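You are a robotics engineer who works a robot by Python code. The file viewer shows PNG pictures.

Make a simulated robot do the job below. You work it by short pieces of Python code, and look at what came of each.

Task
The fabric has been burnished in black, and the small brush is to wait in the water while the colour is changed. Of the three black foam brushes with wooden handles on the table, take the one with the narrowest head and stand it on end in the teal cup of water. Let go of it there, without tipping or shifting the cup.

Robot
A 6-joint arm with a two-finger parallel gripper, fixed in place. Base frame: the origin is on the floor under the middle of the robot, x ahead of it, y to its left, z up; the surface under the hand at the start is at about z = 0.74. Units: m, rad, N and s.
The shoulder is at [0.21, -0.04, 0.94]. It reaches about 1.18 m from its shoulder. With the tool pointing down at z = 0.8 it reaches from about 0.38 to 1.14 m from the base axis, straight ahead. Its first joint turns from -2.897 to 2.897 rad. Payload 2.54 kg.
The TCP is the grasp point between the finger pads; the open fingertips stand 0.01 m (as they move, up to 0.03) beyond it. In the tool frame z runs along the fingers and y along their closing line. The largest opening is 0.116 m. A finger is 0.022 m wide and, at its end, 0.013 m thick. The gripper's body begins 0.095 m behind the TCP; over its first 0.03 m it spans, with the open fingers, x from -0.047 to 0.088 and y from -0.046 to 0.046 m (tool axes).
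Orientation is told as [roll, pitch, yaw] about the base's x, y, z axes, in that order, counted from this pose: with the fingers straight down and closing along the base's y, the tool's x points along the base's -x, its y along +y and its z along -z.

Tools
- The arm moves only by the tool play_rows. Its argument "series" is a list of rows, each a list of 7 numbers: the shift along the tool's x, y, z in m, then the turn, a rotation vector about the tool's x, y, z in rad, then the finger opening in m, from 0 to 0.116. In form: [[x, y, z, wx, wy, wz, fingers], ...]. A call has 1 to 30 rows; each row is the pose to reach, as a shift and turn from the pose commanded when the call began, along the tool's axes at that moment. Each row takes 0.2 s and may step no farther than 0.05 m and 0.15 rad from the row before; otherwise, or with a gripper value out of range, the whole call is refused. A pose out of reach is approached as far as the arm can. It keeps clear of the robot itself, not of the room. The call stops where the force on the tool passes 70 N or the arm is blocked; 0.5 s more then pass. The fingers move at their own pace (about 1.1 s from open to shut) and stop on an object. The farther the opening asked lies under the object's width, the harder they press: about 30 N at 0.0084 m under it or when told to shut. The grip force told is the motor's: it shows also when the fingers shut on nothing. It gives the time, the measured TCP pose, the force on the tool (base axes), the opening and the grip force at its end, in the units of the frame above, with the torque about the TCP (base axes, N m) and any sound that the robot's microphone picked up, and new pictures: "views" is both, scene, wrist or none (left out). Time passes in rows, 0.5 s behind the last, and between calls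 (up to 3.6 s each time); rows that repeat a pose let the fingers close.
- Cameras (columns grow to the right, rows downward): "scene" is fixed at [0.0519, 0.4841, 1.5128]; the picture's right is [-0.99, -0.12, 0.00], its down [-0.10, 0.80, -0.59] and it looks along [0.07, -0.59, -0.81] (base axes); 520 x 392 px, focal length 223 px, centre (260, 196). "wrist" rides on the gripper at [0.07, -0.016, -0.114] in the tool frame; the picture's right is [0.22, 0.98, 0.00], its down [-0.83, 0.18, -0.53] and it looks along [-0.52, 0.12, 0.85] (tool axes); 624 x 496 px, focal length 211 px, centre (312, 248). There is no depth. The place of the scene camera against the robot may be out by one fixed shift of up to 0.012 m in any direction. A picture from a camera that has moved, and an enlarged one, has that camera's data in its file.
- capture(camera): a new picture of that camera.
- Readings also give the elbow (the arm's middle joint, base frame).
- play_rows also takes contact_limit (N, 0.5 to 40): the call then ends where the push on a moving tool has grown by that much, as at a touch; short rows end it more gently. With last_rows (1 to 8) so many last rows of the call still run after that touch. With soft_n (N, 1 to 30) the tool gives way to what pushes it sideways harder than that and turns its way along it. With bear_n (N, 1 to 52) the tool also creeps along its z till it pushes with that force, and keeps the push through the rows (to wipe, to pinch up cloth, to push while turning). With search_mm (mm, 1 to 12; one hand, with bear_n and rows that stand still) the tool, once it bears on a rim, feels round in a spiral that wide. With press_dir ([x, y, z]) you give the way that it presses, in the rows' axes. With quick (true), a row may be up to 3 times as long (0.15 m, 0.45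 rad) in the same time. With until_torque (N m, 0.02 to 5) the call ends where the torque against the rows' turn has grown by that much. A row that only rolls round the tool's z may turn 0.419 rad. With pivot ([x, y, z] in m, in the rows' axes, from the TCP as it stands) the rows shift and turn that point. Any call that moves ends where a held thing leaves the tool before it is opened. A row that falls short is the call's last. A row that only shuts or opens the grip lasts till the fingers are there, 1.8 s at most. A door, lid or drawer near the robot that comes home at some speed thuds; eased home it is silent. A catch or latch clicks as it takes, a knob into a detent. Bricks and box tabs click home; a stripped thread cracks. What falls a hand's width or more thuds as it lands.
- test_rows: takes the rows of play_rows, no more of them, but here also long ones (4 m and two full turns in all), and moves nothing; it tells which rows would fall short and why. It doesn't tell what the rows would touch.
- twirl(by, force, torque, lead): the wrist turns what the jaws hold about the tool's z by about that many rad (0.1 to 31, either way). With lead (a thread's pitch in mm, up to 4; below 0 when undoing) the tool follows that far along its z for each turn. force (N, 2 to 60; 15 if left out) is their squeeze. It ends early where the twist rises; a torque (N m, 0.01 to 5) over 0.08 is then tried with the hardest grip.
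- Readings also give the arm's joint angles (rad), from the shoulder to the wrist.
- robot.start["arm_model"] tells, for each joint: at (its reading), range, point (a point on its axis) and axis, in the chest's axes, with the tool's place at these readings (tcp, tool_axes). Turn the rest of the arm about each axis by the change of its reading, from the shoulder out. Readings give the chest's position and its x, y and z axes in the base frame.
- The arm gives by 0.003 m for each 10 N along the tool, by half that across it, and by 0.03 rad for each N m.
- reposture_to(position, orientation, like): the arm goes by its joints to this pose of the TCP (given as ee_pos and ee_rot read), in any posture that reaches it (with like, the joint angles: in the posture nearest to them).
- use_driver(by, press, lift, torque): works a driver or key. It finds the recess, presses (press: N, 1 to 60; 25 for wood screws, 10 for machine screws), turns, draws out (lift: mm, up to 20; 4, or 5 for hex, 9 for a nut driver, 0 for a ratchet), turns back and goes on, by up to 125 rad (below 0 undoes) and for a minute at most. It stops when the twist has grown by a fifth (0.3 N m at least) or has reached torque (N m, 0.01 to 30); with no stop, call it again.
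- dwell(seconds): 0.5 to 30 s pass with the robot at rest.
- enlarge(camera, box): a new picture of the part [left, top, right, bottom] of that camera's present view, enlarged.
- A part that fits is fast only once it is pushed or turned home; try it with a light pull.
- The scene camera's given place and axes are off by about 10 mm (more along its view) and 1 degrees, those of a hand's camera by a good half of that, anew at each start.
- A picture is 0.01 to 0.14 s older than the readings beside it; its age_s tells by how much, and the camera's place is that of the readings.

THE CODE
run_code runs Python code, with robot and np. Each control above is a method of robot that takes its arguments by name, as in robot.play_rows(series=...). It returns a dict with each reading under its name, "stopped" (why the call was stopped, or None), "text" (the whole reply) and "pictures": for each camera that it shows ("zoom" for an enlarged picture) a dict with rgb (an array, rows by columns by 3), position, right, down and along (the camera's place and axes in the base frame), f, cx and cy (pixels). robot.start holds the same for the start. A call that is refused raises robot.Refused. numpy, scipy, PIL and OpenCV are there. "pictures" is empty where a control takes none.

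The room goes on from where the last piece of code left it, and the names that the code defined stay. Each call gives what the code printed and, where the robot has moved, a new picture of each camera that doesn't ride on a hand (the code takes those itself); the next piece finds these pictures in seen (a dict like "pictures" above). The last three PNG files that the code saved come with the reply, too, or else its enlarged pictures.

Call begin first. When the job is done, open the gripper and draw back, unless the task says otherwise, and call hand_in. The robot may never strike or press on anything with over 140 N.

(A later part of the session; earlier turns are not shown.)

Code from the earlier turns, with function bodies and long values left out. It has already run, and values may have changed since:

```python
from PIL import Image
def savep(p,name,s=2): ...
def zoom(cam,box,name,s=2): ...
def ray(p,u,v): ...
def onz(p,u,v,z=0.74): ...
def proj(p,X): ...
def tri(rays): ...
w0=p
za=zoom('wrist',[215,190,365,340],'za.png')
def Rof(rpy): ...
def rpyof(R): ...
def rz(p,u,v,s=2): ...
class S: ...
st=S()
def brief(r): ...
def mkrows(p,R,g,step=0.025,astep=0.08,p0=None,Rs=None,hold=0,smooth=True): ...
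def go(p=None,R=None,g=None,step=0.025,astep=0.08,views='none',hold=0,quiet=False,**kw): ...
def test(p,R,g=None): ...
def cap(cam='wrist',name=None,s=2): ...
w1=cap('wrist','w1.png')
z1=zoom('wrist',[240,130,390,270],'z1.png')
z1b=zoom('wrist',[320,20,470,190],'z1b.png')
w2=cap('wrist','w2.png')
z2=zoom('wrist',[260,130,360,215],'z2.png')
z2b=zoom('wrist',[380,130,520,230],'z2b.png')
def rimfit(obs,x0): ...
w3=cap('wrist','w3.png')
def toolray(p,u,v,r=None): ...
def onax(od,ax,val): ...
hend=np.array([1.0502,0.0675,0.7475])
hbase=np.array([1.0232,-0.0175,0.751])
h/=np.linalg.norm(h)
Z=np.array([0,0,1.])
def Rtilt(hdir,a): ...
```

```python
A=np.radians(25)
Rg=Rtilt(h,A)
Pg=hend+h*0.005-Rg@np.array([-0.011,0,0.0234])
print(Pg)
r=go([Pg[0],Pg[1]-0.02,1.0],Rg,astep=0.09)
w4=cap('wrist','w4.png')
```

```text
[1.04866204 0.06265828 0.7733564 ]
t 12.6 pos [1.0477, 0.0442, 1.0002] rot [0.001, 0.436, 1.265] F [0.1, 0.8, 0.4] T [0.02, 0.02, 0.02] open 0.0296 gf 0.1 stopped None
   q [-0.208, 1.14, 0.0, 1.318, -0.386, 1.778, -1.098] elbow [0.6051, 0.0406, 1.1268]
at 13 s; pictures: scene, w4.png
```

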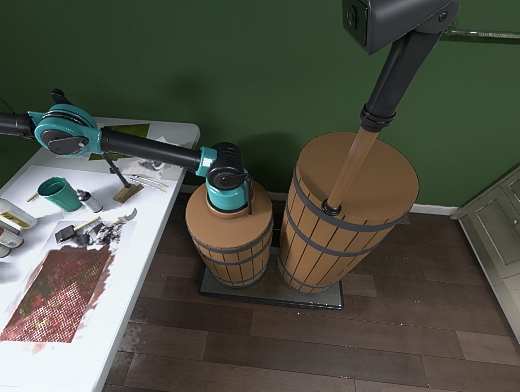

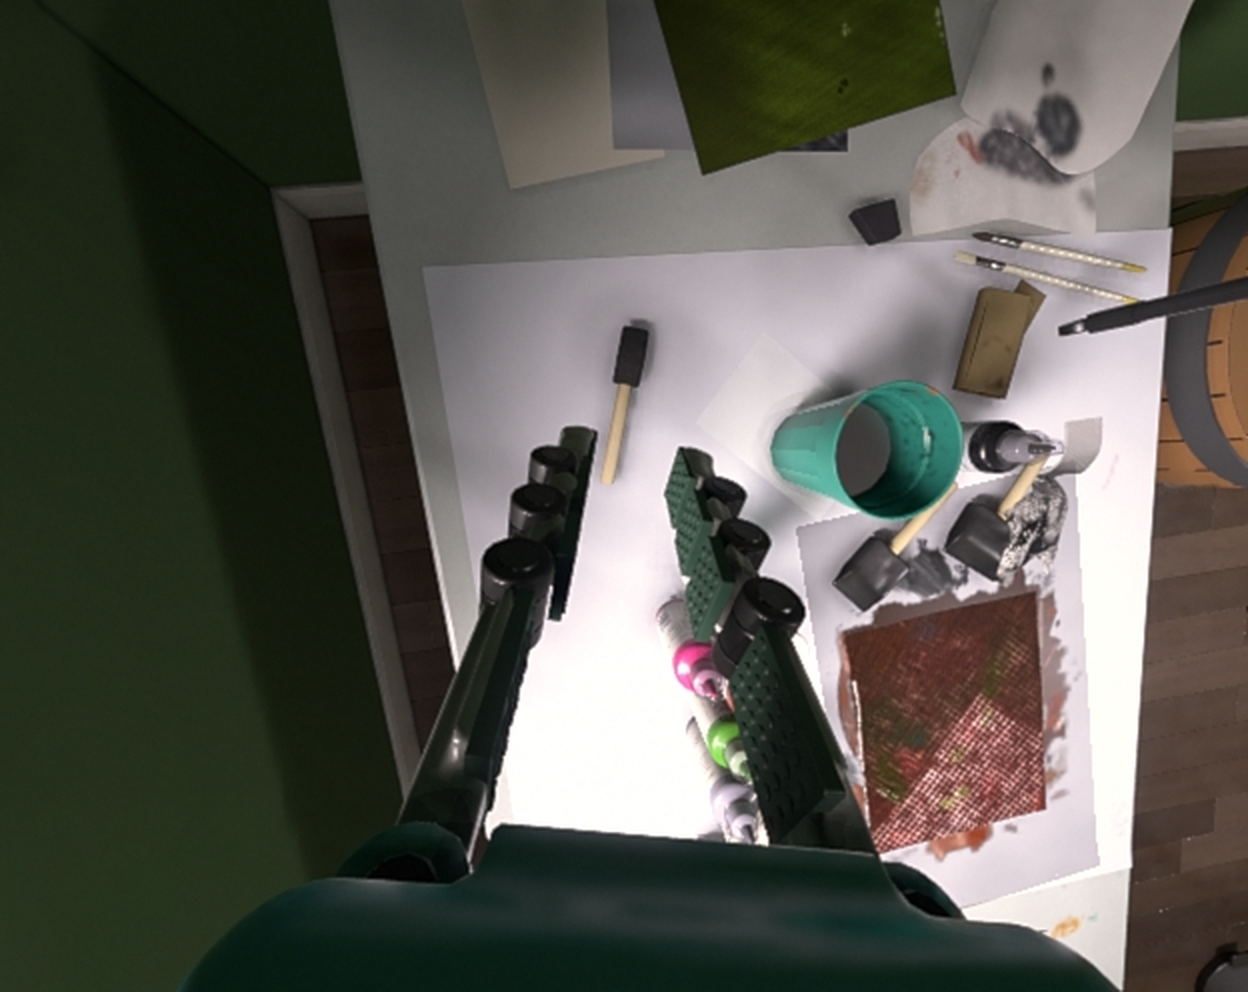

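```python
zs=zoom('scene',[0,70,260,240],'zs.png')
zw=zoom('wrist',[500,110,624,200],'zw.png')
sc=cap('scene')
print(tri([rz(w4,1062,331),ray(sc,127,187)]))
print(robot.start['arm_model'])
```

```text
(array([ 0.65801019, -0.01829877,  0.80100942]), [np.float64(0.002318894470013646), np.float64(0.0023188944700135725)])
{'at': [-0.53145, -0.47717, 0.0, 1.46241, -0.00035, 1.56992, 0.53198], 'range': [[-2.86234, 2.86234], [-0.90757, 1.46608], [0.0, 0.0], [0.48869, 2.9147], [-2.86234, 2.86234], [-2.00713, 2.00713], [-3.00197, 3.00197]], 'point': [[-0.0004, -0.0399, -0.1592], [-0.0004, -0.0399, 0.0008], [-0.0534, -0.0709, 0.1194], [-0.1769, -0.1434, 0.3962], [0.1614, 0.0555, 0.439], [0.2476, 0.1062, 0.439], [0.2477, 0.1062, 0.374]], 'axis': [[0.0005, -0.0002, -1.0], [0.0, 0.0, 0.0], [0.0, 0.0, 0.0], [0.0, 0.0, 0.0], [0.8621, 0.5067, 0.0003], [-0.5067, 0.8621, -0.0007], [0.0014, 0.0, -1.0]], 'slides': [False, False, False, False, False, False, False], 'tcp': [0.248, 0.1062, 0.194], 'tool_axes': [[-1.0, 0.0005, -0.0014], [0.0005, 1.0, 0.0], [0.0014, 0.0, -1.0]]}
at 13 s; pictures: zs.png, zw.png
```

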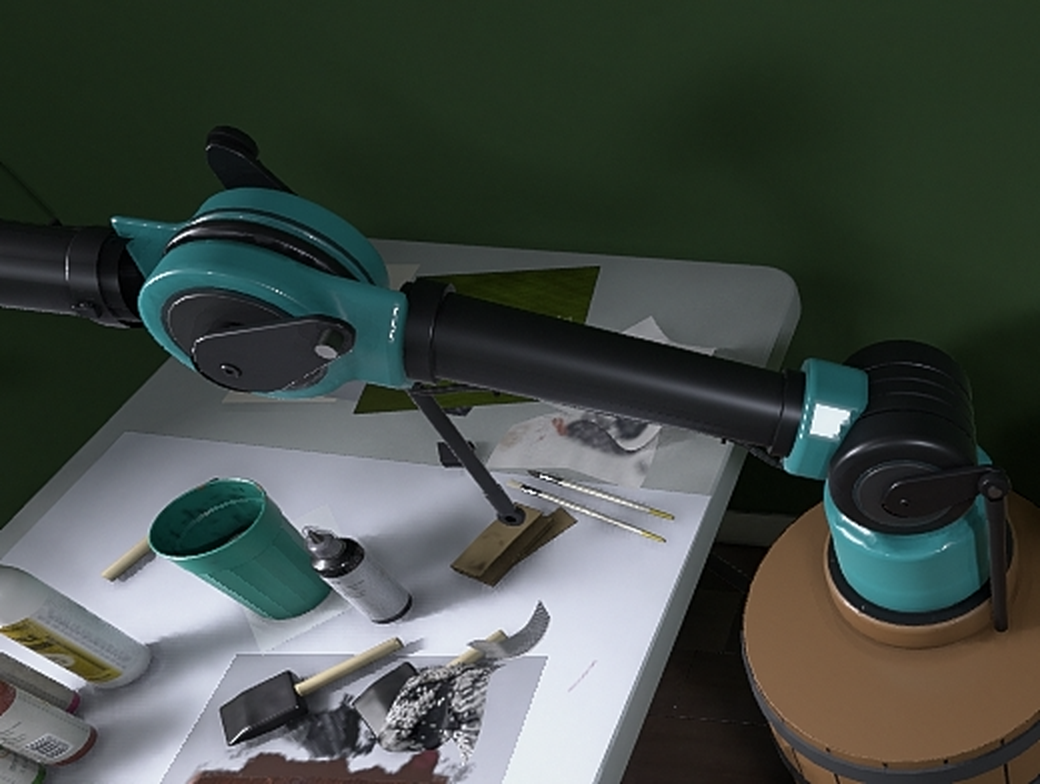

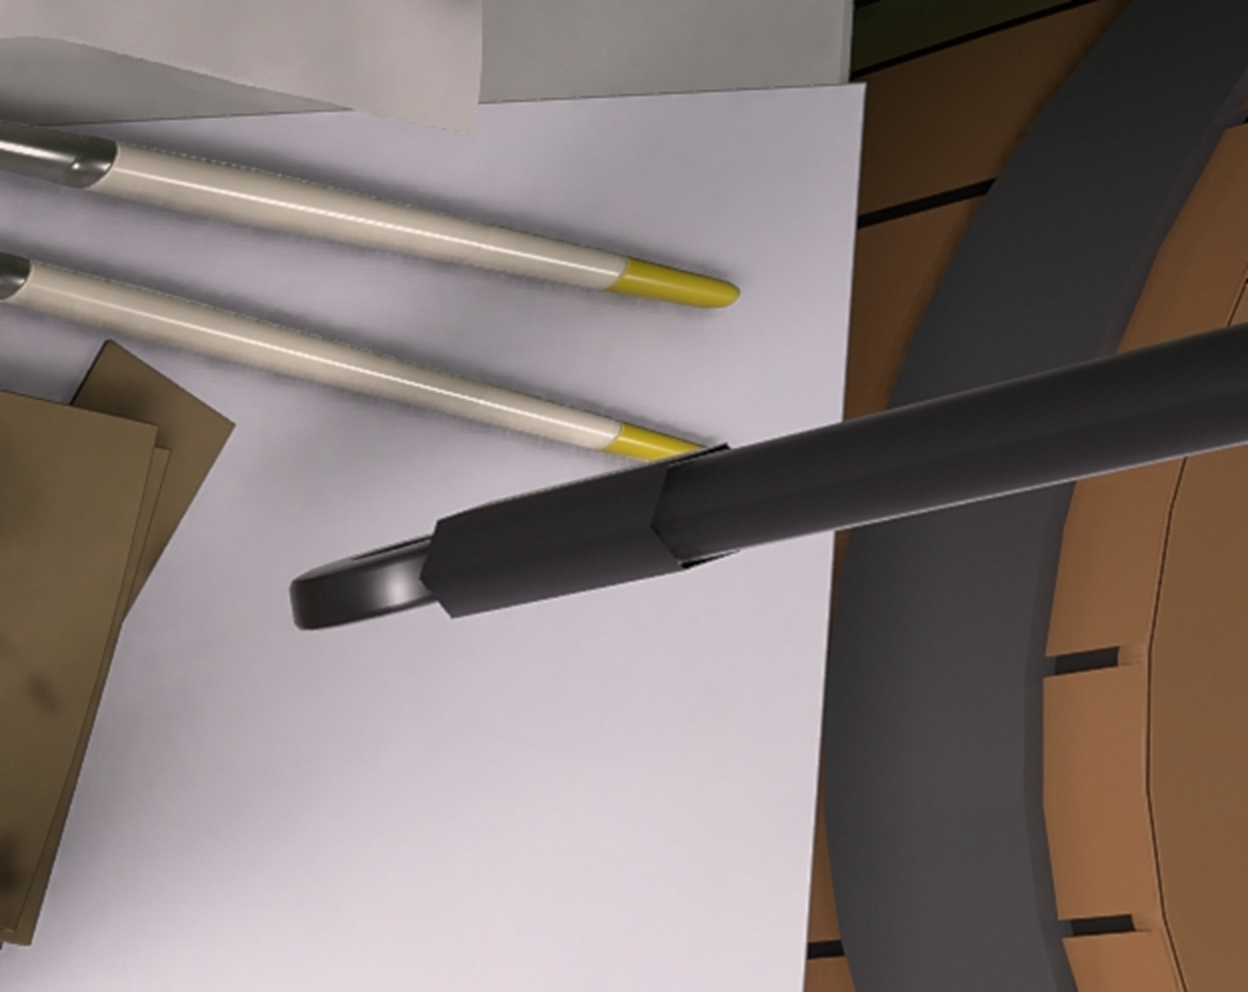

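```python
sh=np.array([0.2105,-0.0405,0.9394])
def inplane(od,q1,lat=-0.071):
    az=-q1; e=np.array([np.cos(az),np.sin(az),0]); n=np.array([-np.sin(az),np.cos(az),0])
    o,d=od; t=(lat-(o-sh)@n)/(d@n); X=o+d*t
    return np.array([(X-sh)@e,X[2]-sh[2]])
data=[(-0.531,-0.476,1.463,(268,125)),(-0.112,0.342,1.651,(177,132)),(-0.051,0.728,1.559,(147,149)),(-0.208,1.14,1.318,(127,187))]
for lat in (-0.071,-0.05,0):
  for q1,q2,q4,(u,v) in data:
    X=inplane(ray(sc,u,v),q1,lat); el=0.445*np.array([np.sin(q2),np.cos(q2)])
    d=X-el
    print(lat,q2,q4,'end',X.round(3),'rel elbow',d.round(3),np.linalg.norm(d).round(3),np.arctan2(d[0],d[1]).round(3))
print(inplane(rz(zs,415,388),-0.208),inplane(rz(zs,512,517),-0.208),inplane(rz(zs,232,142),-0.208))
print(tri([rz(zs,512,517),rz(zw,365,575)]))
```

```text
-0.071 -0.476 1.463 end [-0.166  0.084] rel elbow [ 0.038 -0.311] 0.314 3.021
-0.071 0.342 1.651 end [0.182 0.1  ] rel elbow [ 0.032 -0.319] 0.321 3.04
-0.071 0.728 1.559 end [0.331 0.007] rel elbow [ 0.035 -0.325] 0.327 3.034
-0.071 1.14 1.318 end [ 0.445 -0.142] rel elbow [ 0.041 -0.328] 0.33 3.018
-0.05 -0.476 1.463 end [-0.156  0.101] rel elbow [ 0.048 -0.294] 0.298 2.98
-0.05 0.342 1.651 end [0.172 0.116] rel elbow [ 0.023 -0.303] 0.304 3.067
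-0.05 0.728 1.559 end [0.315 0.027] rel elbow [ 0.019 -0.305] 0.306 3.08
-0.05 1.14 1.318 end [ 0.428 -0.118] rel elbow [ 0.024 -0.303] 0.304 3.062
0 -0.476 1.463 end [-0.132  0.142] rel elbow [ 0.072 -0.254] 0.264 2.864
0 0.342 1.651 end [0.149 0.155] rel elbow [-0.    -0.264] 0.264 -3.141
0 0.728 1.559 end [0.277 0.074] rel elbow [-0.019 -0.259] 0.259 -3.066
0 1.14 1.318 end [ 0.389 -0.06 ] rel elbow [-0.016 -0.245] 0.246 -3.077
[0.43839599 0.04015835] [ 0.43941889 -0.1367892 ] [0.43591601 0.25921276]
(array([ 0.65341605, -0.02054731,  0.8049681 ]), [np.float64(0.0025464399749503615), np.float64(0.002546439974950297)])
at 13 s; pictures: none, as the robot has not moved
```

```python
s0=robot.start['pictures']['scene']
im=Image.fromarray(s0['rgb'][0:200,0:340]).resize((1360,800),Image.LANCZOS); im.save('s0.png')
for X in [(0.372,0.055,1.378),(0.4587,0.1065,1.378),(0.4587,0.1065,1.313),(0.4587,0.1065,1.132),(0.034,-0.145,1.336)]:
    print(X,proj(s0,X)*4)
print('card',tri([rz(za,438,344),rz(z1b,199,238),rz(w4,954,389)]))
print('card',tri([rz(za,490,237),rz(w1,681,40),rz(w4,1006,397)]))
print('card',tri([rz(za,260,133),rz(zw,155,426)]))
def ik(p,R):
    W=np.array(p)-0.245*R[:,2]; d=W-sh; az=np.arctan2(d[1],d[0]); r=np.hypot(d[0],d[1])-0.1; dz=d[2]
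    D=np.hypot(r,dz); L1,L2=0.4455,0.3945
    el=np.arctan2(dz,r)+np.arccos((L1*L1+D*D-L2*L2)/(2*L1*D))
    e=np.array([np.cos(az),np.sin(az),0]); n=np.array([-np.sin(az),np.cos(az),0])
    E=sh+L1*(np.cos(el)*e+np.sin(el)*Z)
    return dict(W=W.round(3),Wb=(W-0.1*e).round(3),E=E.round(3),rod=(E+0.04*e-0.071*n-0.326*Z).round(3))
print(ik(st.p,st.R))
for a in (0,10,15,20,25):
    Rr=Rtilt(h,np.radians(a)); print(a,ik(hend+h*0.005-Rr@np.array([-0.011,0,0.0234]),Rr))
```

```text
(0.372, 0.055, 1.378) [417.92758949  98.74517475]
(0.4587, 0.1065, 1.378) [146.92878526 134.52765032]
(0.4587, 0.1065, 1.313) [260.71746821 300.65374011]
(0.4587, 0.1065, 1.132) [464.79696208 598.60013903]
(0.034, -0.145, 1.336) [1200.77117224   90.00879911]
card (array([0.70611065, 0.0175814 , 0.75093384]), [np.float64(0.0014598023454617298), np.float64(0.0003531572227476158), np.float64(0.0013420659427895649)])
card (array([0.65384309, 0.03214766, 0.75068752]), [np.float64(0.002555893309426033), np.float64(0.001558614103132812), np.float64(0.003327057067418849)])
card (array([ 0.628738  , -0.05835141,  0.74966191]), [np.float64(0.0031866158851099557), np.float64(0.003186615885110004)])
{'W': array([1.08 , 0.141, 1.222]), 'Wb': array([0.982, 0.121, 1.222]), 'E': array([0.609, 0.043, 1.12 ]), 'rod': array([ 0.663, -0.018,  0.794])}
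0 {'W': array([1.045, 0.052, 1.016]), 'Wb': array([0.946, 0.041, 1.016]), 'E': array([5.870e-01, 1.000e-03, 1.174e+00]), 'rod': array([ 0.634, -0.065,  0.848])}
10 {'W': array([1.06 , 0.097, 1.014]), 'Wb': array([0.961, 0.081, 1.014]), 'E': array([0.596, 0.022, 1.153]), 'rod': array([ 0.647, -0.042,  0.827])}
15 {'W': array([1.067, 0.119, 1.01 ]), 'Wb': array([0.968, 0.101, 1.01 ]), 'E': array([0.602, 0.032, 1.139]), 'rod': array([ 0.654, -0.03 ,  0.813])}
20 {'W': array([1.073, 0.14 , 1.003]), 'Wb': array([0.975, 0.12 , 1.003]), 'E': array([0.608, 0.043, 1.123]), 'rod': array([ 0.661, -0.019,  0.797])}
25 {'W': array([1.08 , 0.161, 0.995]), 'Wb': array([0.983, 0.139, 0.995]), 'E': array([0.613, 0.053, 1.105]), 'rod': array([ 0.668, -0.007,  0.779])}
at 13 s; pictures: s0.png
```

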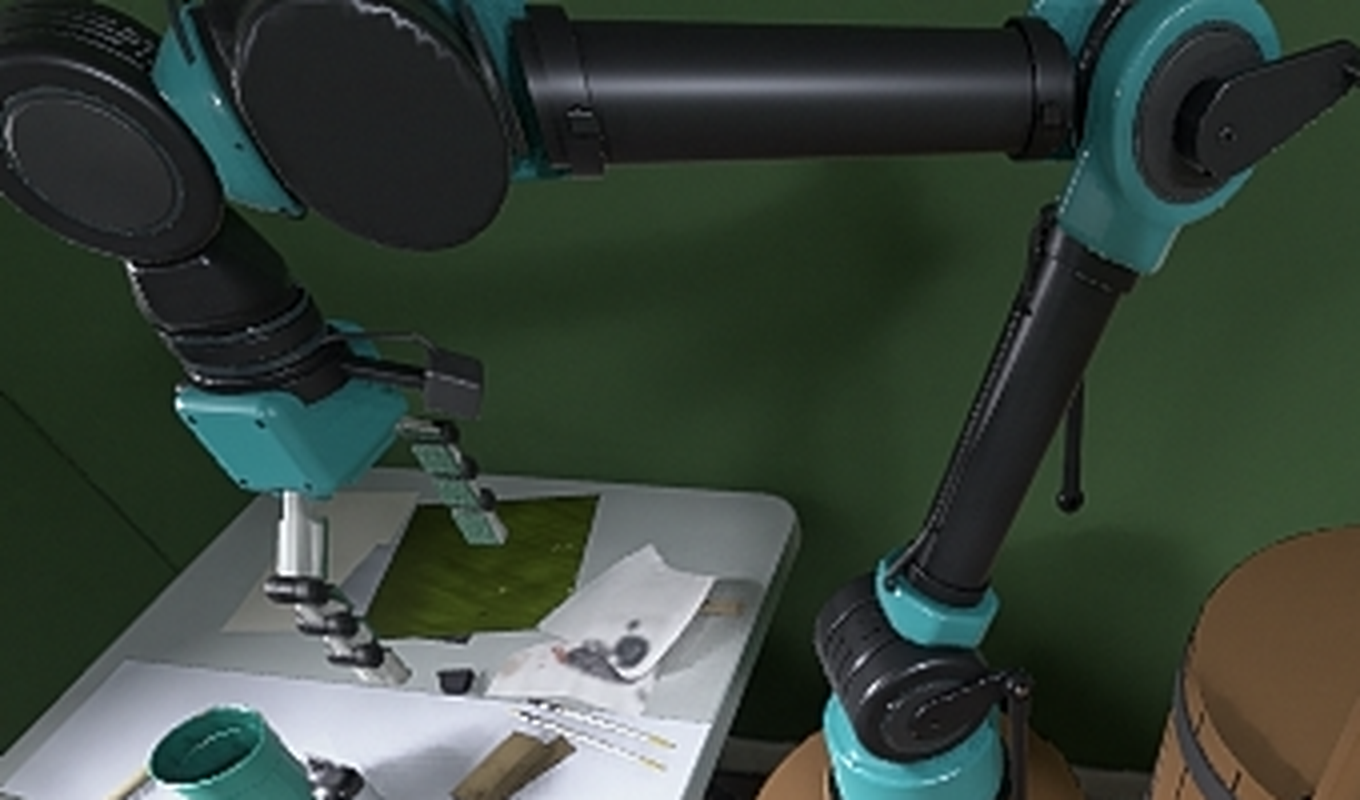

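```python
A=np.radians(20)
Rg=Rtilt(h,A)
Pg=hend+h*0.005-Rg@np.array([-0.011,0,0.0236])
print(Pg)
r=go([Pg[0],Pg[1],0.93],Rg,step=0.015)
r=go([Pg[0],Pg[1],0.84],Rg,step=0.012)
w5=cap('wrist','w5.png')
z5=zoom('wrist',[240,110,390,280],'z5.png')
zs=zoom('scene',[0,90,180,260],'zs.png')
```

```text
[1.04800061 0.06057598 0.77343897]
POS ERR 0.004012796106387549 time: 14.3
ee_pos: [1.0455, 0.0637, 0.9297]
ee_rot: [0.006, 0.353, 1.269]
ft_force: [-0.4, -0.2, -0.3]
wrist_torque: [0.0, 0.02, 0.0]
opening: 0.0296
gripper_force: 0.0
joint angles: [-0.209, 1.051, 0.0, 1.569, -0.307, 1.742, -1.086]
elbow: [0.5869, 0.0424, 1.1627]
joints allow a turn about the tool's z of: [4.014, -1.92]
chest position: [0.2115, 0.0003, 0.9389]
chest axes: [[1.0, 0.0, -0.0012], [0.0, 1.0, -0.0003], [0.0012, 0.0003, 1.0]]
t 14.3 pos [1.0455, 0.0637, 0.9297] rot [0.006, 0.353, 1.269] F [-0.4, -0.2, -0.3] T [0.0, 0.02, 0.0] open 0.0296 gf 0.0 stopped None
   q [-0.209, 1.051, 0.0, 1.569, -0.307, 1.742, -1.086] elbow [0.5869, 0.0424, 1.1627]
t 16.8 pos [1.048, 0.0612, 0.8413] rot [0.006, 0.351, 1.269] F [0.0, 0.0, -0.3] T [-0.04, 0.03, -0.01] open 0.0296 gf 0.0 stopped None
   q [-0.209, 1.086, 0.0, 1.759, -0.307, 1.742, -1.086] elbow [0.5909, 0.0418, 1.1455]
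at 17 s; pictures: scene, w5.png, z5.png, zs.png
```

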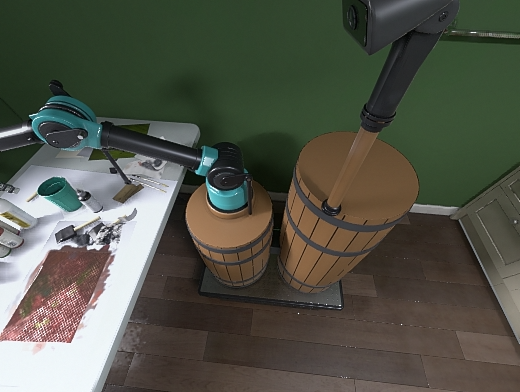

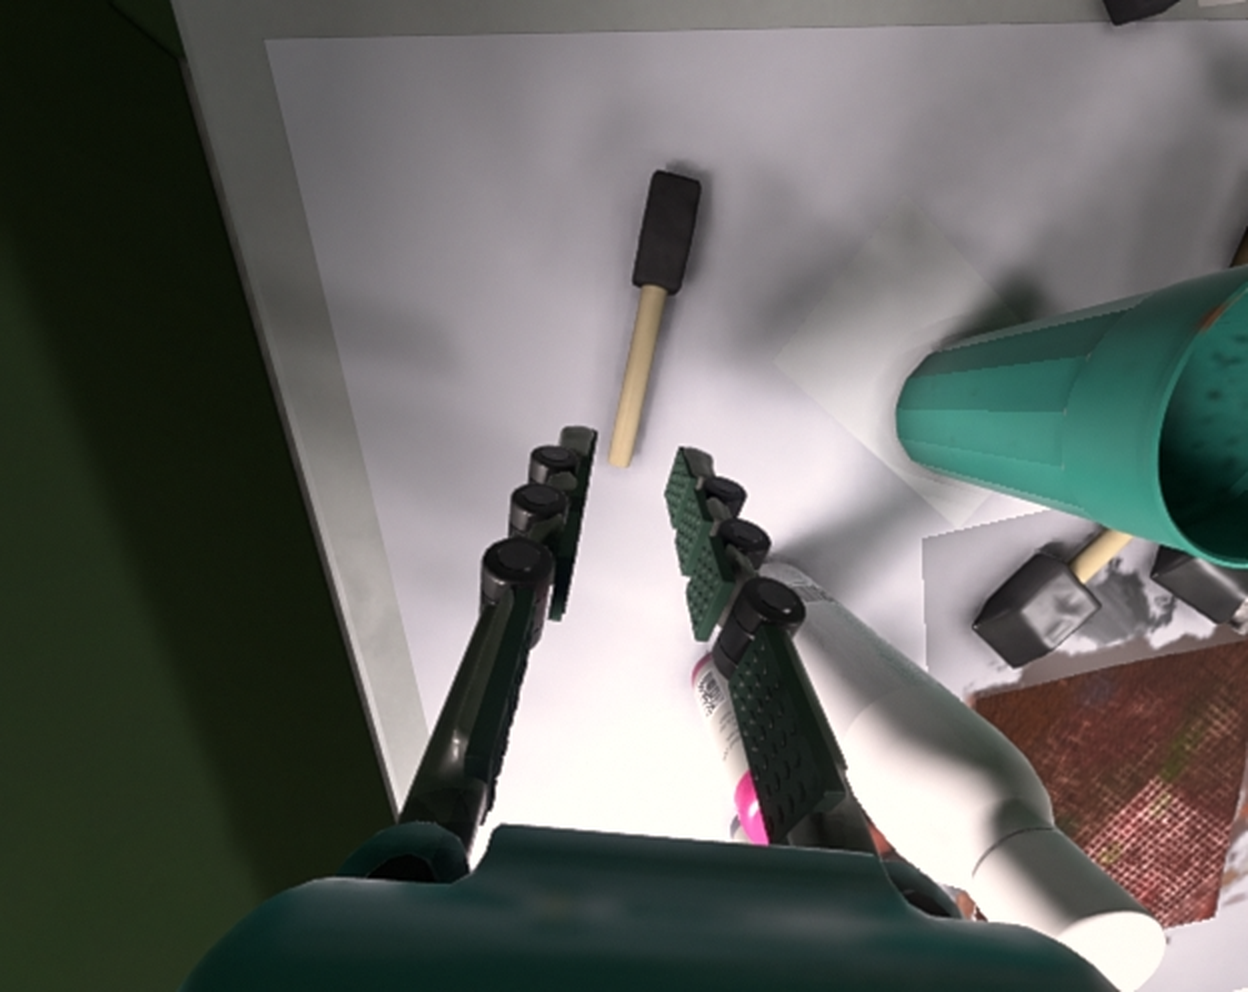

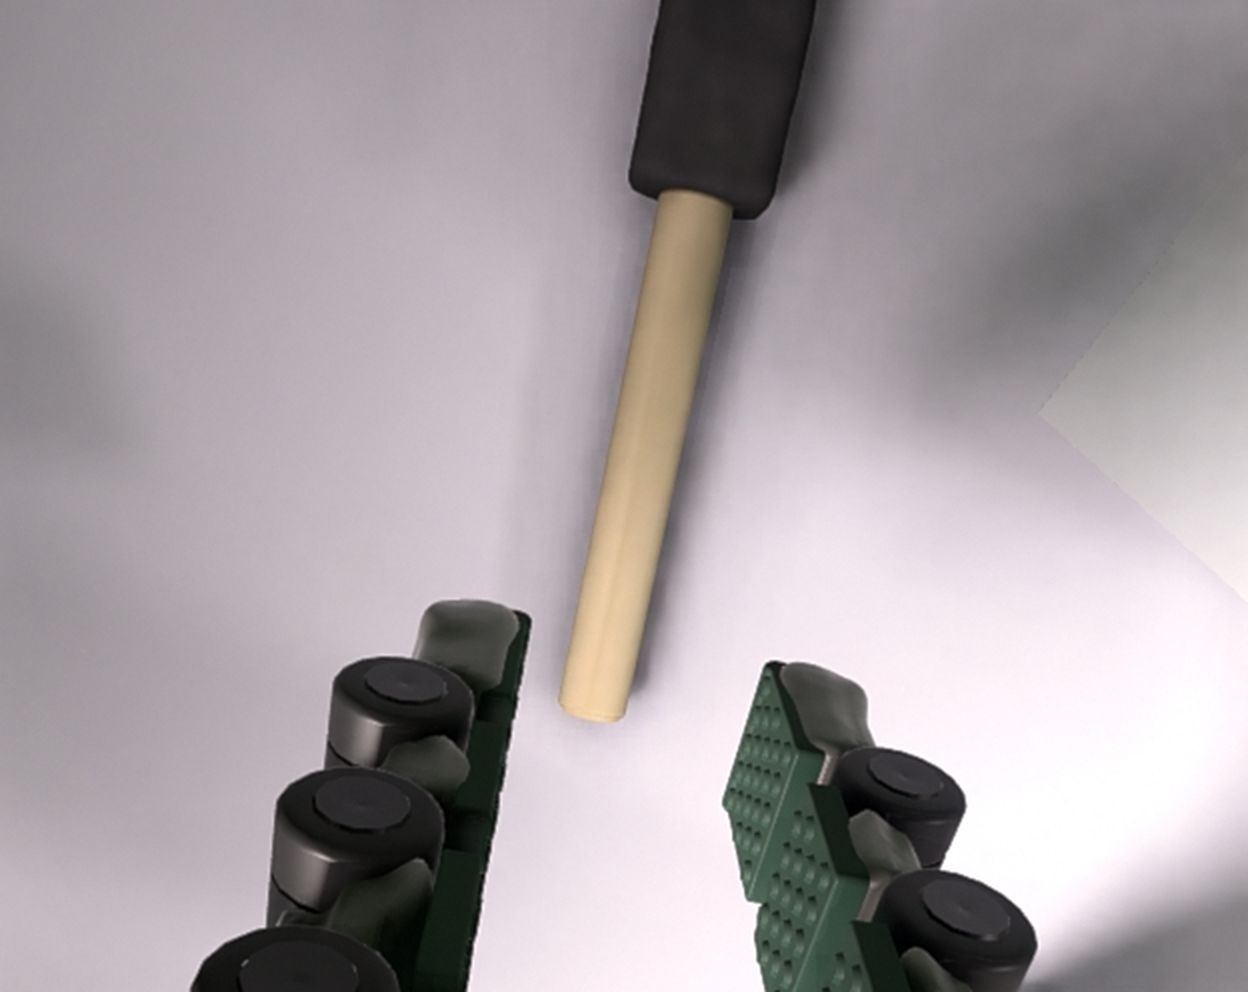

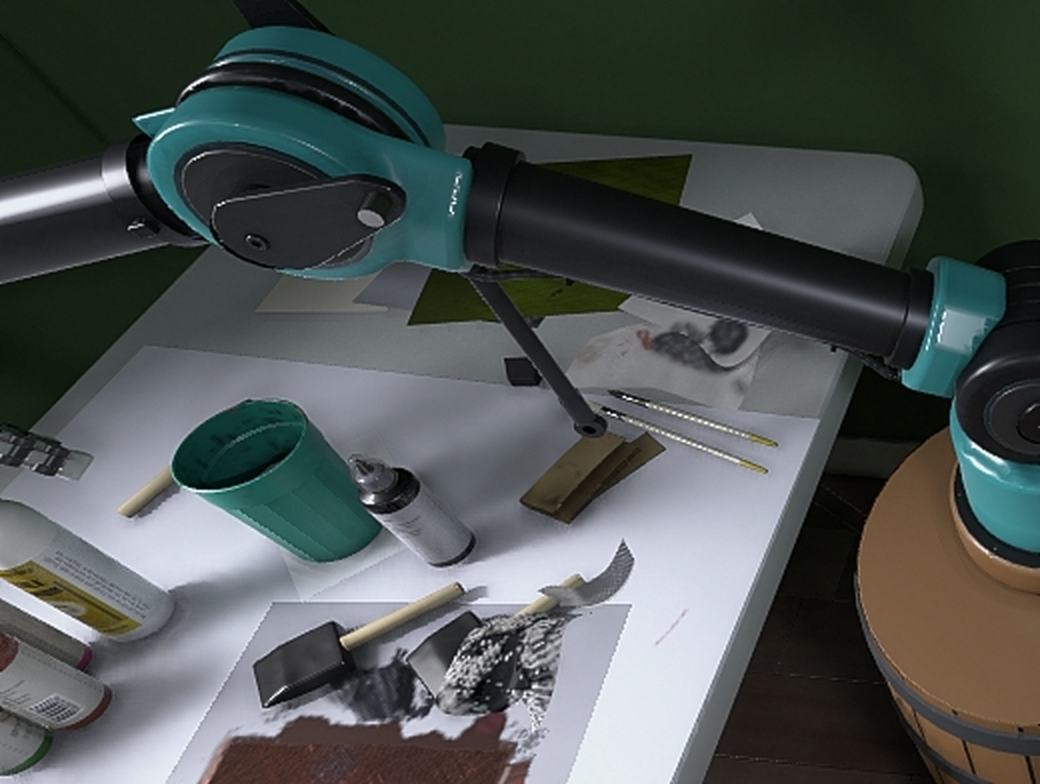

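```python
def pz(p,u,v,z):
    o,d=rz(p,u,v); return o+d*(z-o[2])/d[2]
e5=pz(z5,593,712,0.7485); b5=pz(z5,695,200,0.753)
print(e5,b5,(b5-e5)/np.linalg.norm(b5-e5))
print(tri([rz(z5,593,712),rz(z2,975,783),rz(w4,607,481)]))
print('tissue',tri([rz(z5,1040,413),rz(z2,838,125),rz(z1,497,550),rz(w4,698,420)]))
print('paper',tri([rz(w5,265,41),rz(w4,424,267),rz(w2,467,471)]))
for zt in (0.02,0.025,0.03):
    print(zt,[onax(toolray(z5,u,v),2,zt).round(4) for u,v in [(531,618),(766,665),(723,803)]])
Rm=Rof(st.last['ee_rot']);pm=np.array(st.last['ee_pos'])
print('end in tool',Rm.T@(e5-pm),'base',Rm.T@(b5-pm))
print('at grasp',Rg.T@(e5-Pg),Rg.T@(b5-Pg))
```

```text
[1.04512179 0.0662498  0.7485    ] [ 1.01975277 -0.01753536  0.753     ] [-0.28941165 -0.95582712  0.05133632]
(array([1.04536454, 0.06411986, 0.76216962]), [np.float64(0.0004363920134171107), np.float64(9.45644808503064e-05), np.float64(0.00046989493358415556)])
tissue (array([0.95842321, 0.02075972, 0.74910683]), [np.float64(0.001878030750382423), np.float64(0.0017631054126222437), np.float64(0.001227010336600302), np.float64(0.003165267518161564)])
paper (array([ 1.1772596 , -0.13112677,  0.7451592 ]), [np.float64(0.001774464981480125), np.float64(0.0017182450616418299), np.float64(0.0034441831033128817)])
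0.02 [array([ 0.0093, -0.0124,  0.02  ]), array([0.0094, 0.0163, 0.02  ]), array([-0.0107,  0.0164,  0.02  ])]
0.025 [array([ 0.0071, -0.0123,  0.025 ]), array([0.0072, 0.0175, 0.025 ]), array([-0.0136,  0.0176,  0.025 ])]
0.03 [array([ 0.0049, -0.0121,  0.03  ]), array([0.005 , 0.0187, 0.03  ]), array([-0.0166,  0.0188,  0.03  ])]
end in tool [-0.03563233  0.00373437  0.08580219] base [0.04811663 0.00289764 0.11167115]
at grasp [-0.01279211  0.00446142  0.02188355] [0.07100167 0.00327476 0.04759319]
at 17 s; pictures: none, as the robot has not moved
```

```python
r=go([Pg[0]-0.0005,Pg[1],0.793],Rg,step=0.005,contact_limit=4)
w6=cap('wrist','w6.png')
z6=zoom('wrist',[240,130,390,280],'z6.png')
zs=zoom('scene',[0,90,180,260],'zs.png')
```

```text
t 19.5 pos [1.0467, 0.062, 0.7947] rot [0.006, 0.353, 1.269] F [0.2, 0.8, -0.3] T [-0.03, 0.02, -0.01] open 0.0296 gf 0.1 stopped None
   q [-0.208, 1.121, 0.0, 1.848, -0.307, 1.742, -1.086] elbow [0.6046, 0.0417, 1.1327]
at 20 s; pictures: scene, w6.png, z6.png, zs.png
```

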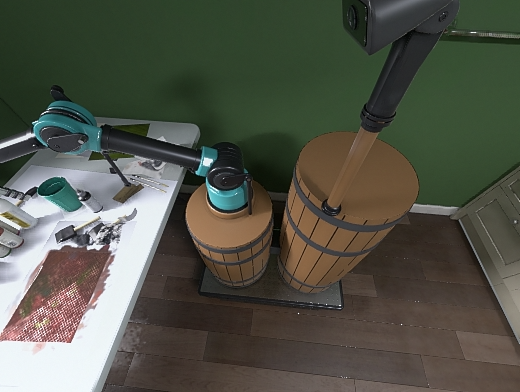

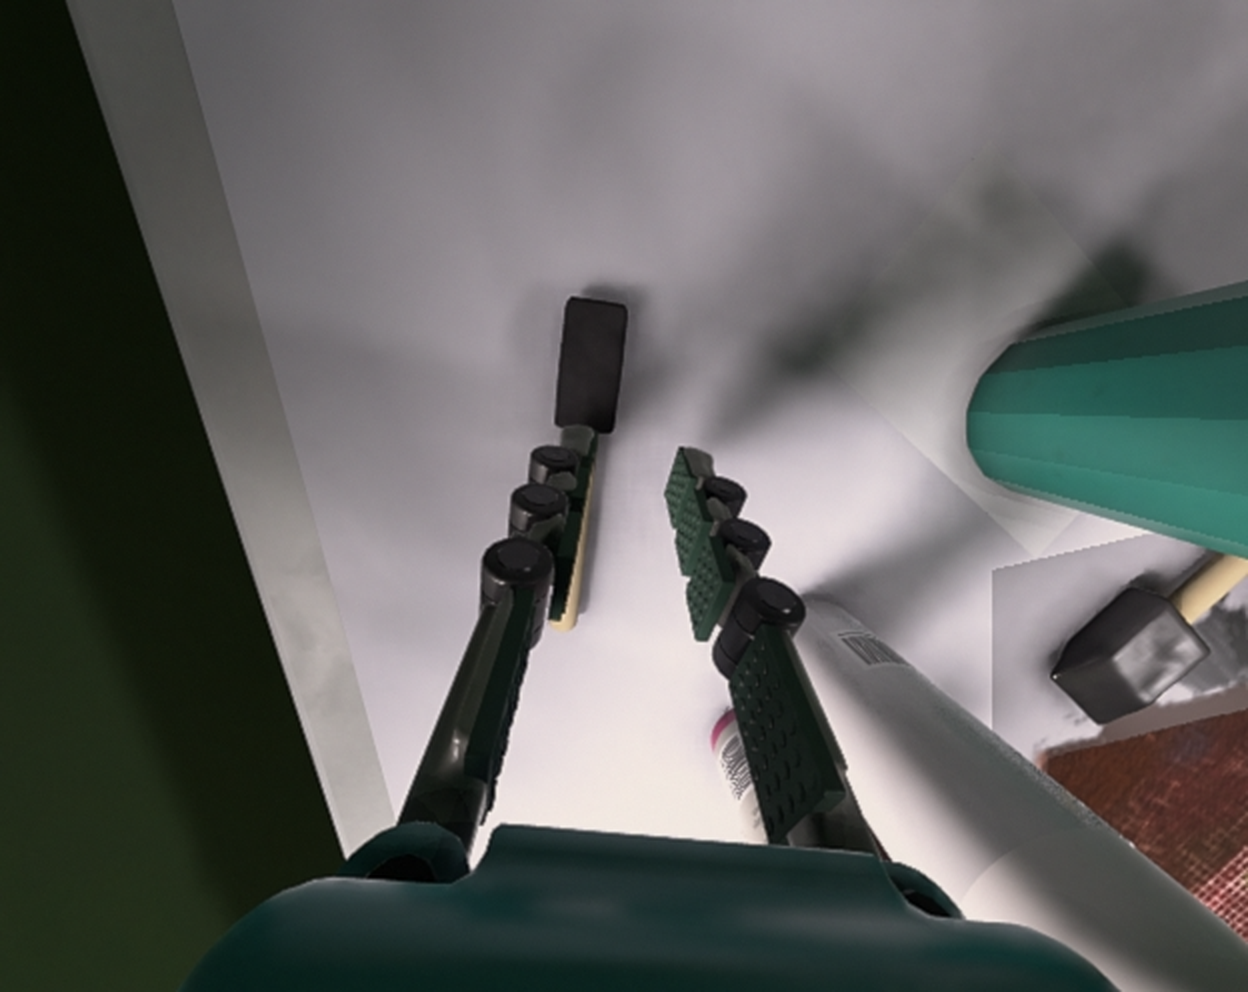

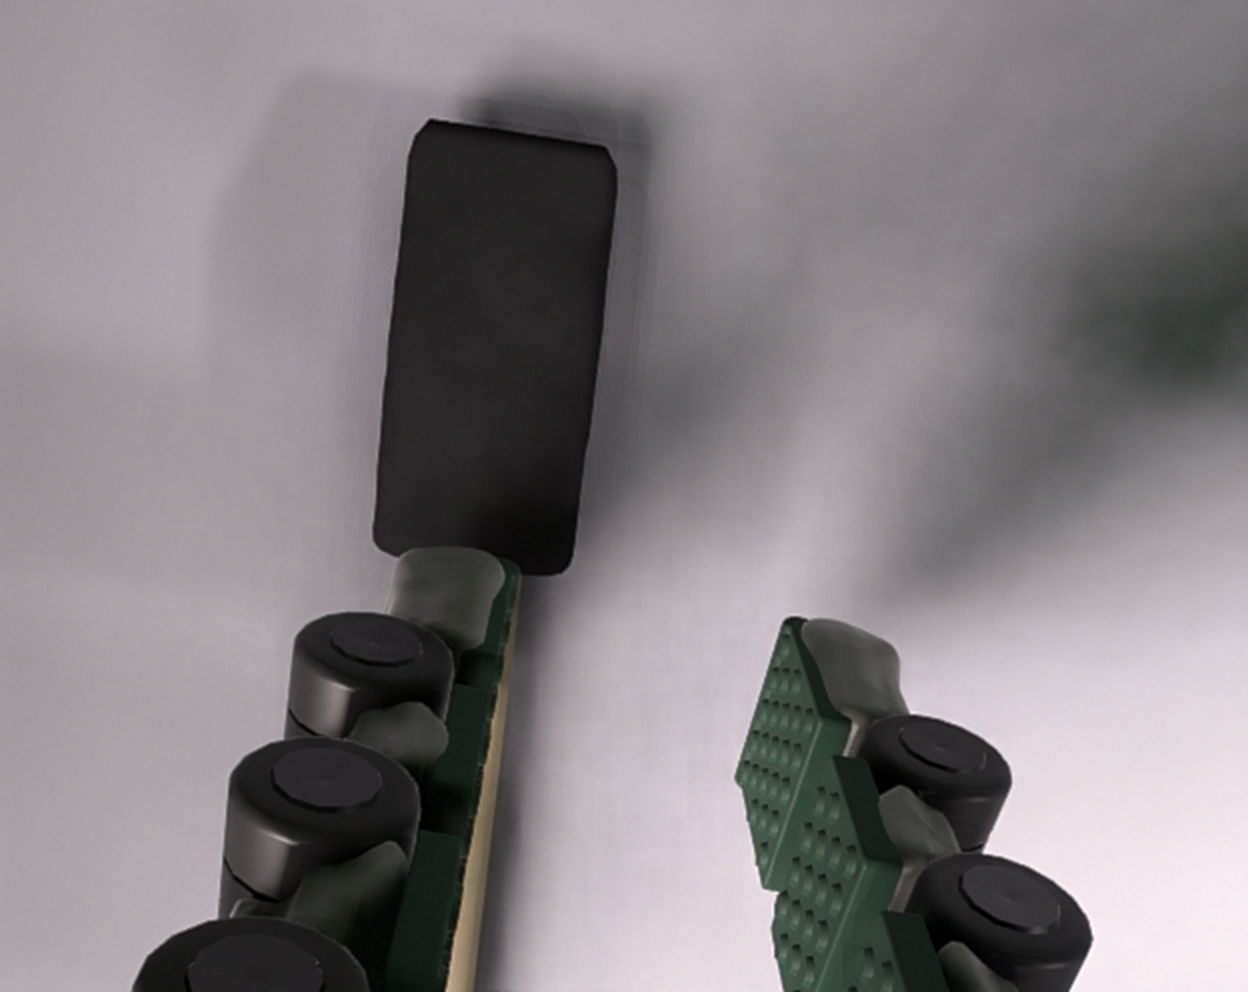

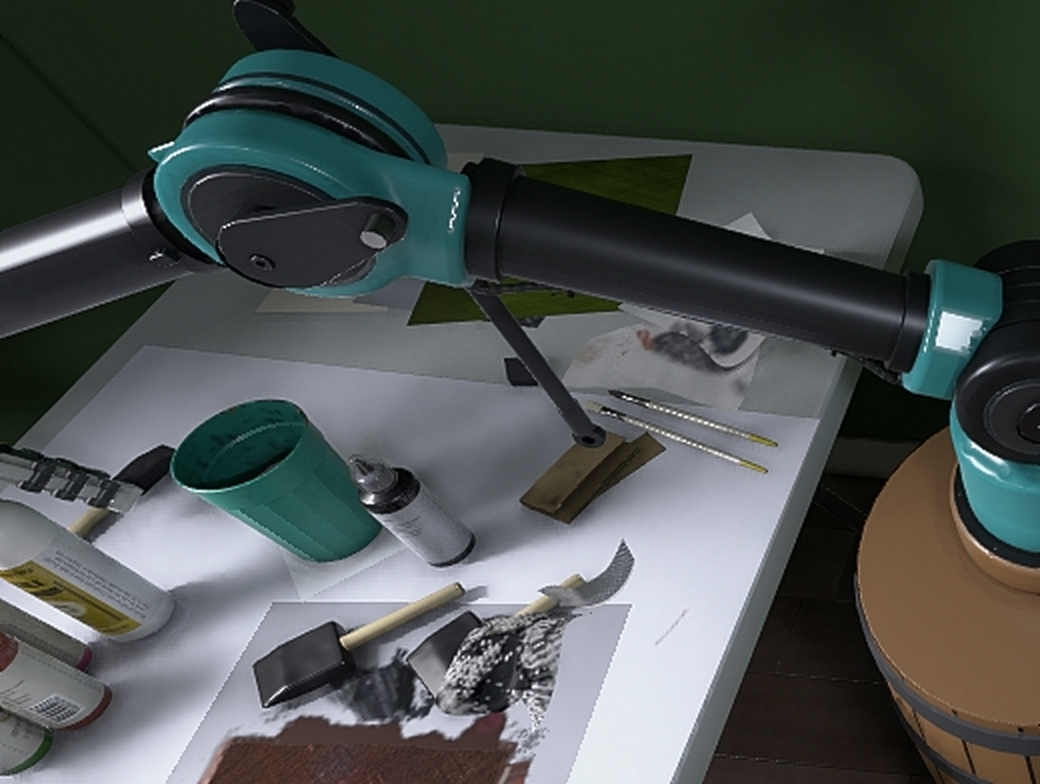

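```python
print(st.last['text'])
print('end',pz(w6,563,627,0.7485),'base',pz(z6,474,560,0.756),'tip',pz(z6,520,133,0.755))
r=go([Pg[0]-0.0005,Pg[1],0.85],Rg,step=0.008)
w7=cap('wrist','w7.png')
z7=zoom('wrist',[225,130,385,310],'z7.png')
zs=zoom('scene',[0,90,180,260],'zs.png')
```

```text
time: 19.5
ee_pos: [1.0467, 0.062, 0.7947]
ee_rot: [0.006, 0.353, 1.269]
ft_force: [0.2, 0.8, -0.3]
wrist_torque: [-0.03, 0.02, -0.01]
opening: 0.0296
gripper_force: 0.1
joint angles: [-0.208, 1.121, 0.0, 1.848, -0.307, 1.742, -1.086]
elbow: [0.6046, 0.0417, 1.1327]
joints allow a turn about the tool's z of: [4.014, -1.92]
chest position: [0.2115, 0.0003, 0.9389]
chest axes: [[1.0, 0.0, -0.0012], [0.0, 1.0, -0.0003], [0.0012, 0.0003, 1.0]]
end [1.07807441 0.13022868 0.7485    ] base [1.05733585 0.04272829 0.756     ] tip [ 1.04651418 -0.00383486  0.755     ]
t 21.8 pos [1.0473, 0.0624, 0.851] rot [0.006, 0.351, 1.269] F [0.3, -0.1, 0.1] T [0.0, 0.03, -0.01] open 0.0296 gf 0.0 stopped None
   q [-0.208, 1.077, 0.0, 1.744, -0.307, 1.742, -1.087] elbow [0.5955, 0.0434, 1.152]
at 22 s; pictures: scene, w7.png, z7.png, zs.png
```

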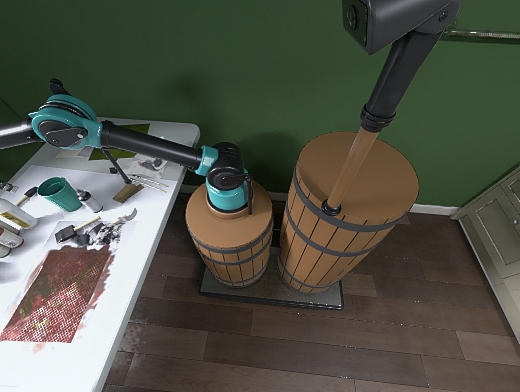

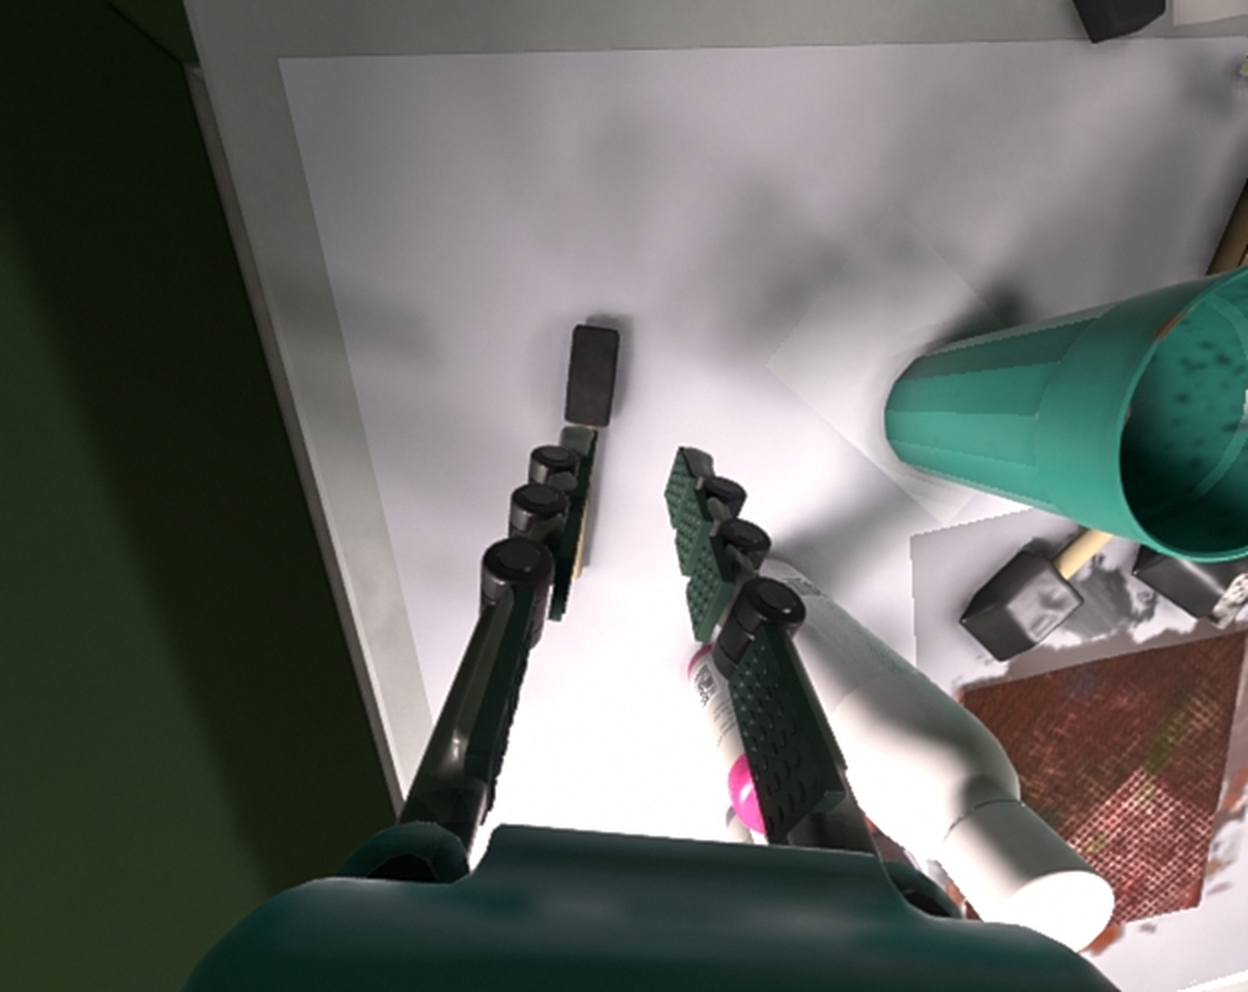

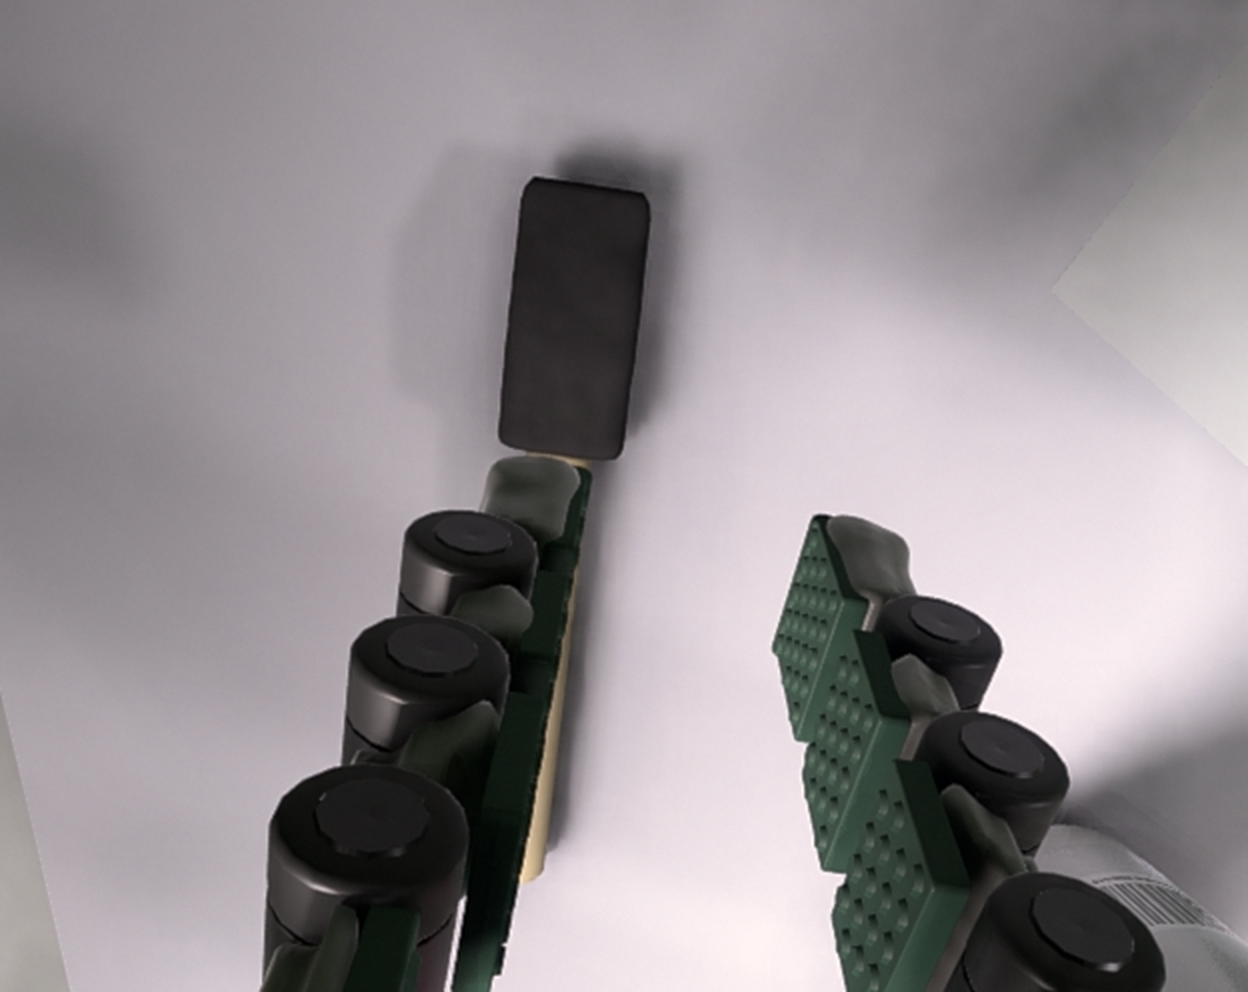

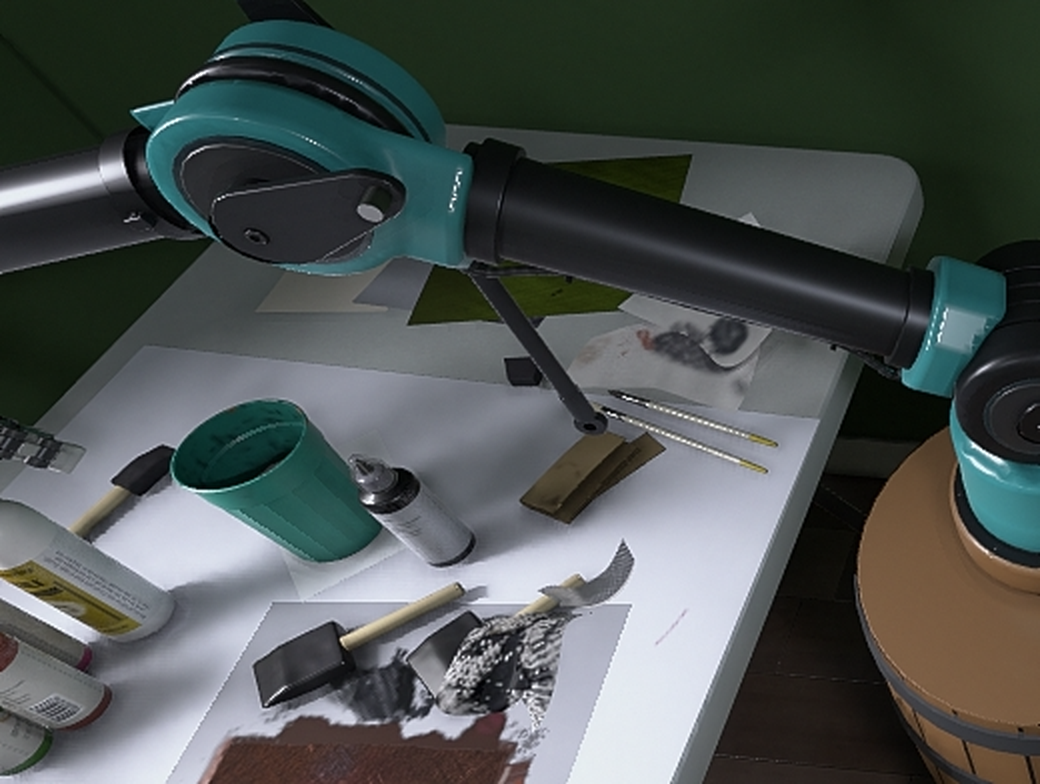

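```python
e7=pz(w6,563,627,0.7485); b7=pz(z7,560,452,0.756); t7=pz(z7,590,185,0.755)
print(e7,b7,t7)
h2=t7-e7; h2[2]=0; print(np.linalg.norm(h2)); h2/=np.linalg.norm(h2); print(h2)
A=np.radians(10); Rg=Rtilt(h2,A)
Pg=e7+h2*0.045+np.array([0,0,0.001])-Rg@np.array([-0.011,0.003,0.0236])
print(Pg,ik(Pg,Rg),test(Pg,Rg))
r=go([Pg[0],Pg[1],0.84],Rg,step=0.008,astep=0.04)
w8=cap('wrist','w8.png')
z8=zoom('wrist',[235,140,385,290],'z8.png')
```

```text
[1.07807441 0.13022868 0.7485    ] [1.05775934 0.04163943 0.756     ] [ 1.04652825 -0.00574041  0.755     ]
0.139580633247338
[-0.22600675 -0.97412574  0.        ]
[1.06930438 0.07915447 0.77465159] {'W': array([1.079, 0.121, 1.016]), 'Wb': array([0.981, 0.102, 1.016]), 'E': array([0.608, 0.033, 1.126]), 'rod': array([ 0.66 , -0.029,  0.8  ])} every row is in reach
t 23.6 pos [1.0694, 0.0792, 0.8416] rot [0.001, 0.177, 1.338] F [0.7, 0.1, 0.2] T [0.01, 0.01, 0.02] open 0.0296 gf 0.1 stopped None
   q [-0.185, 1.084, 0.0, 1.735, -0.162, 1.642, -1.159] elbow [0.5967, 0.0316, 1.1483]
at 24 s; pictures: scene, w8.png, z8.png
```

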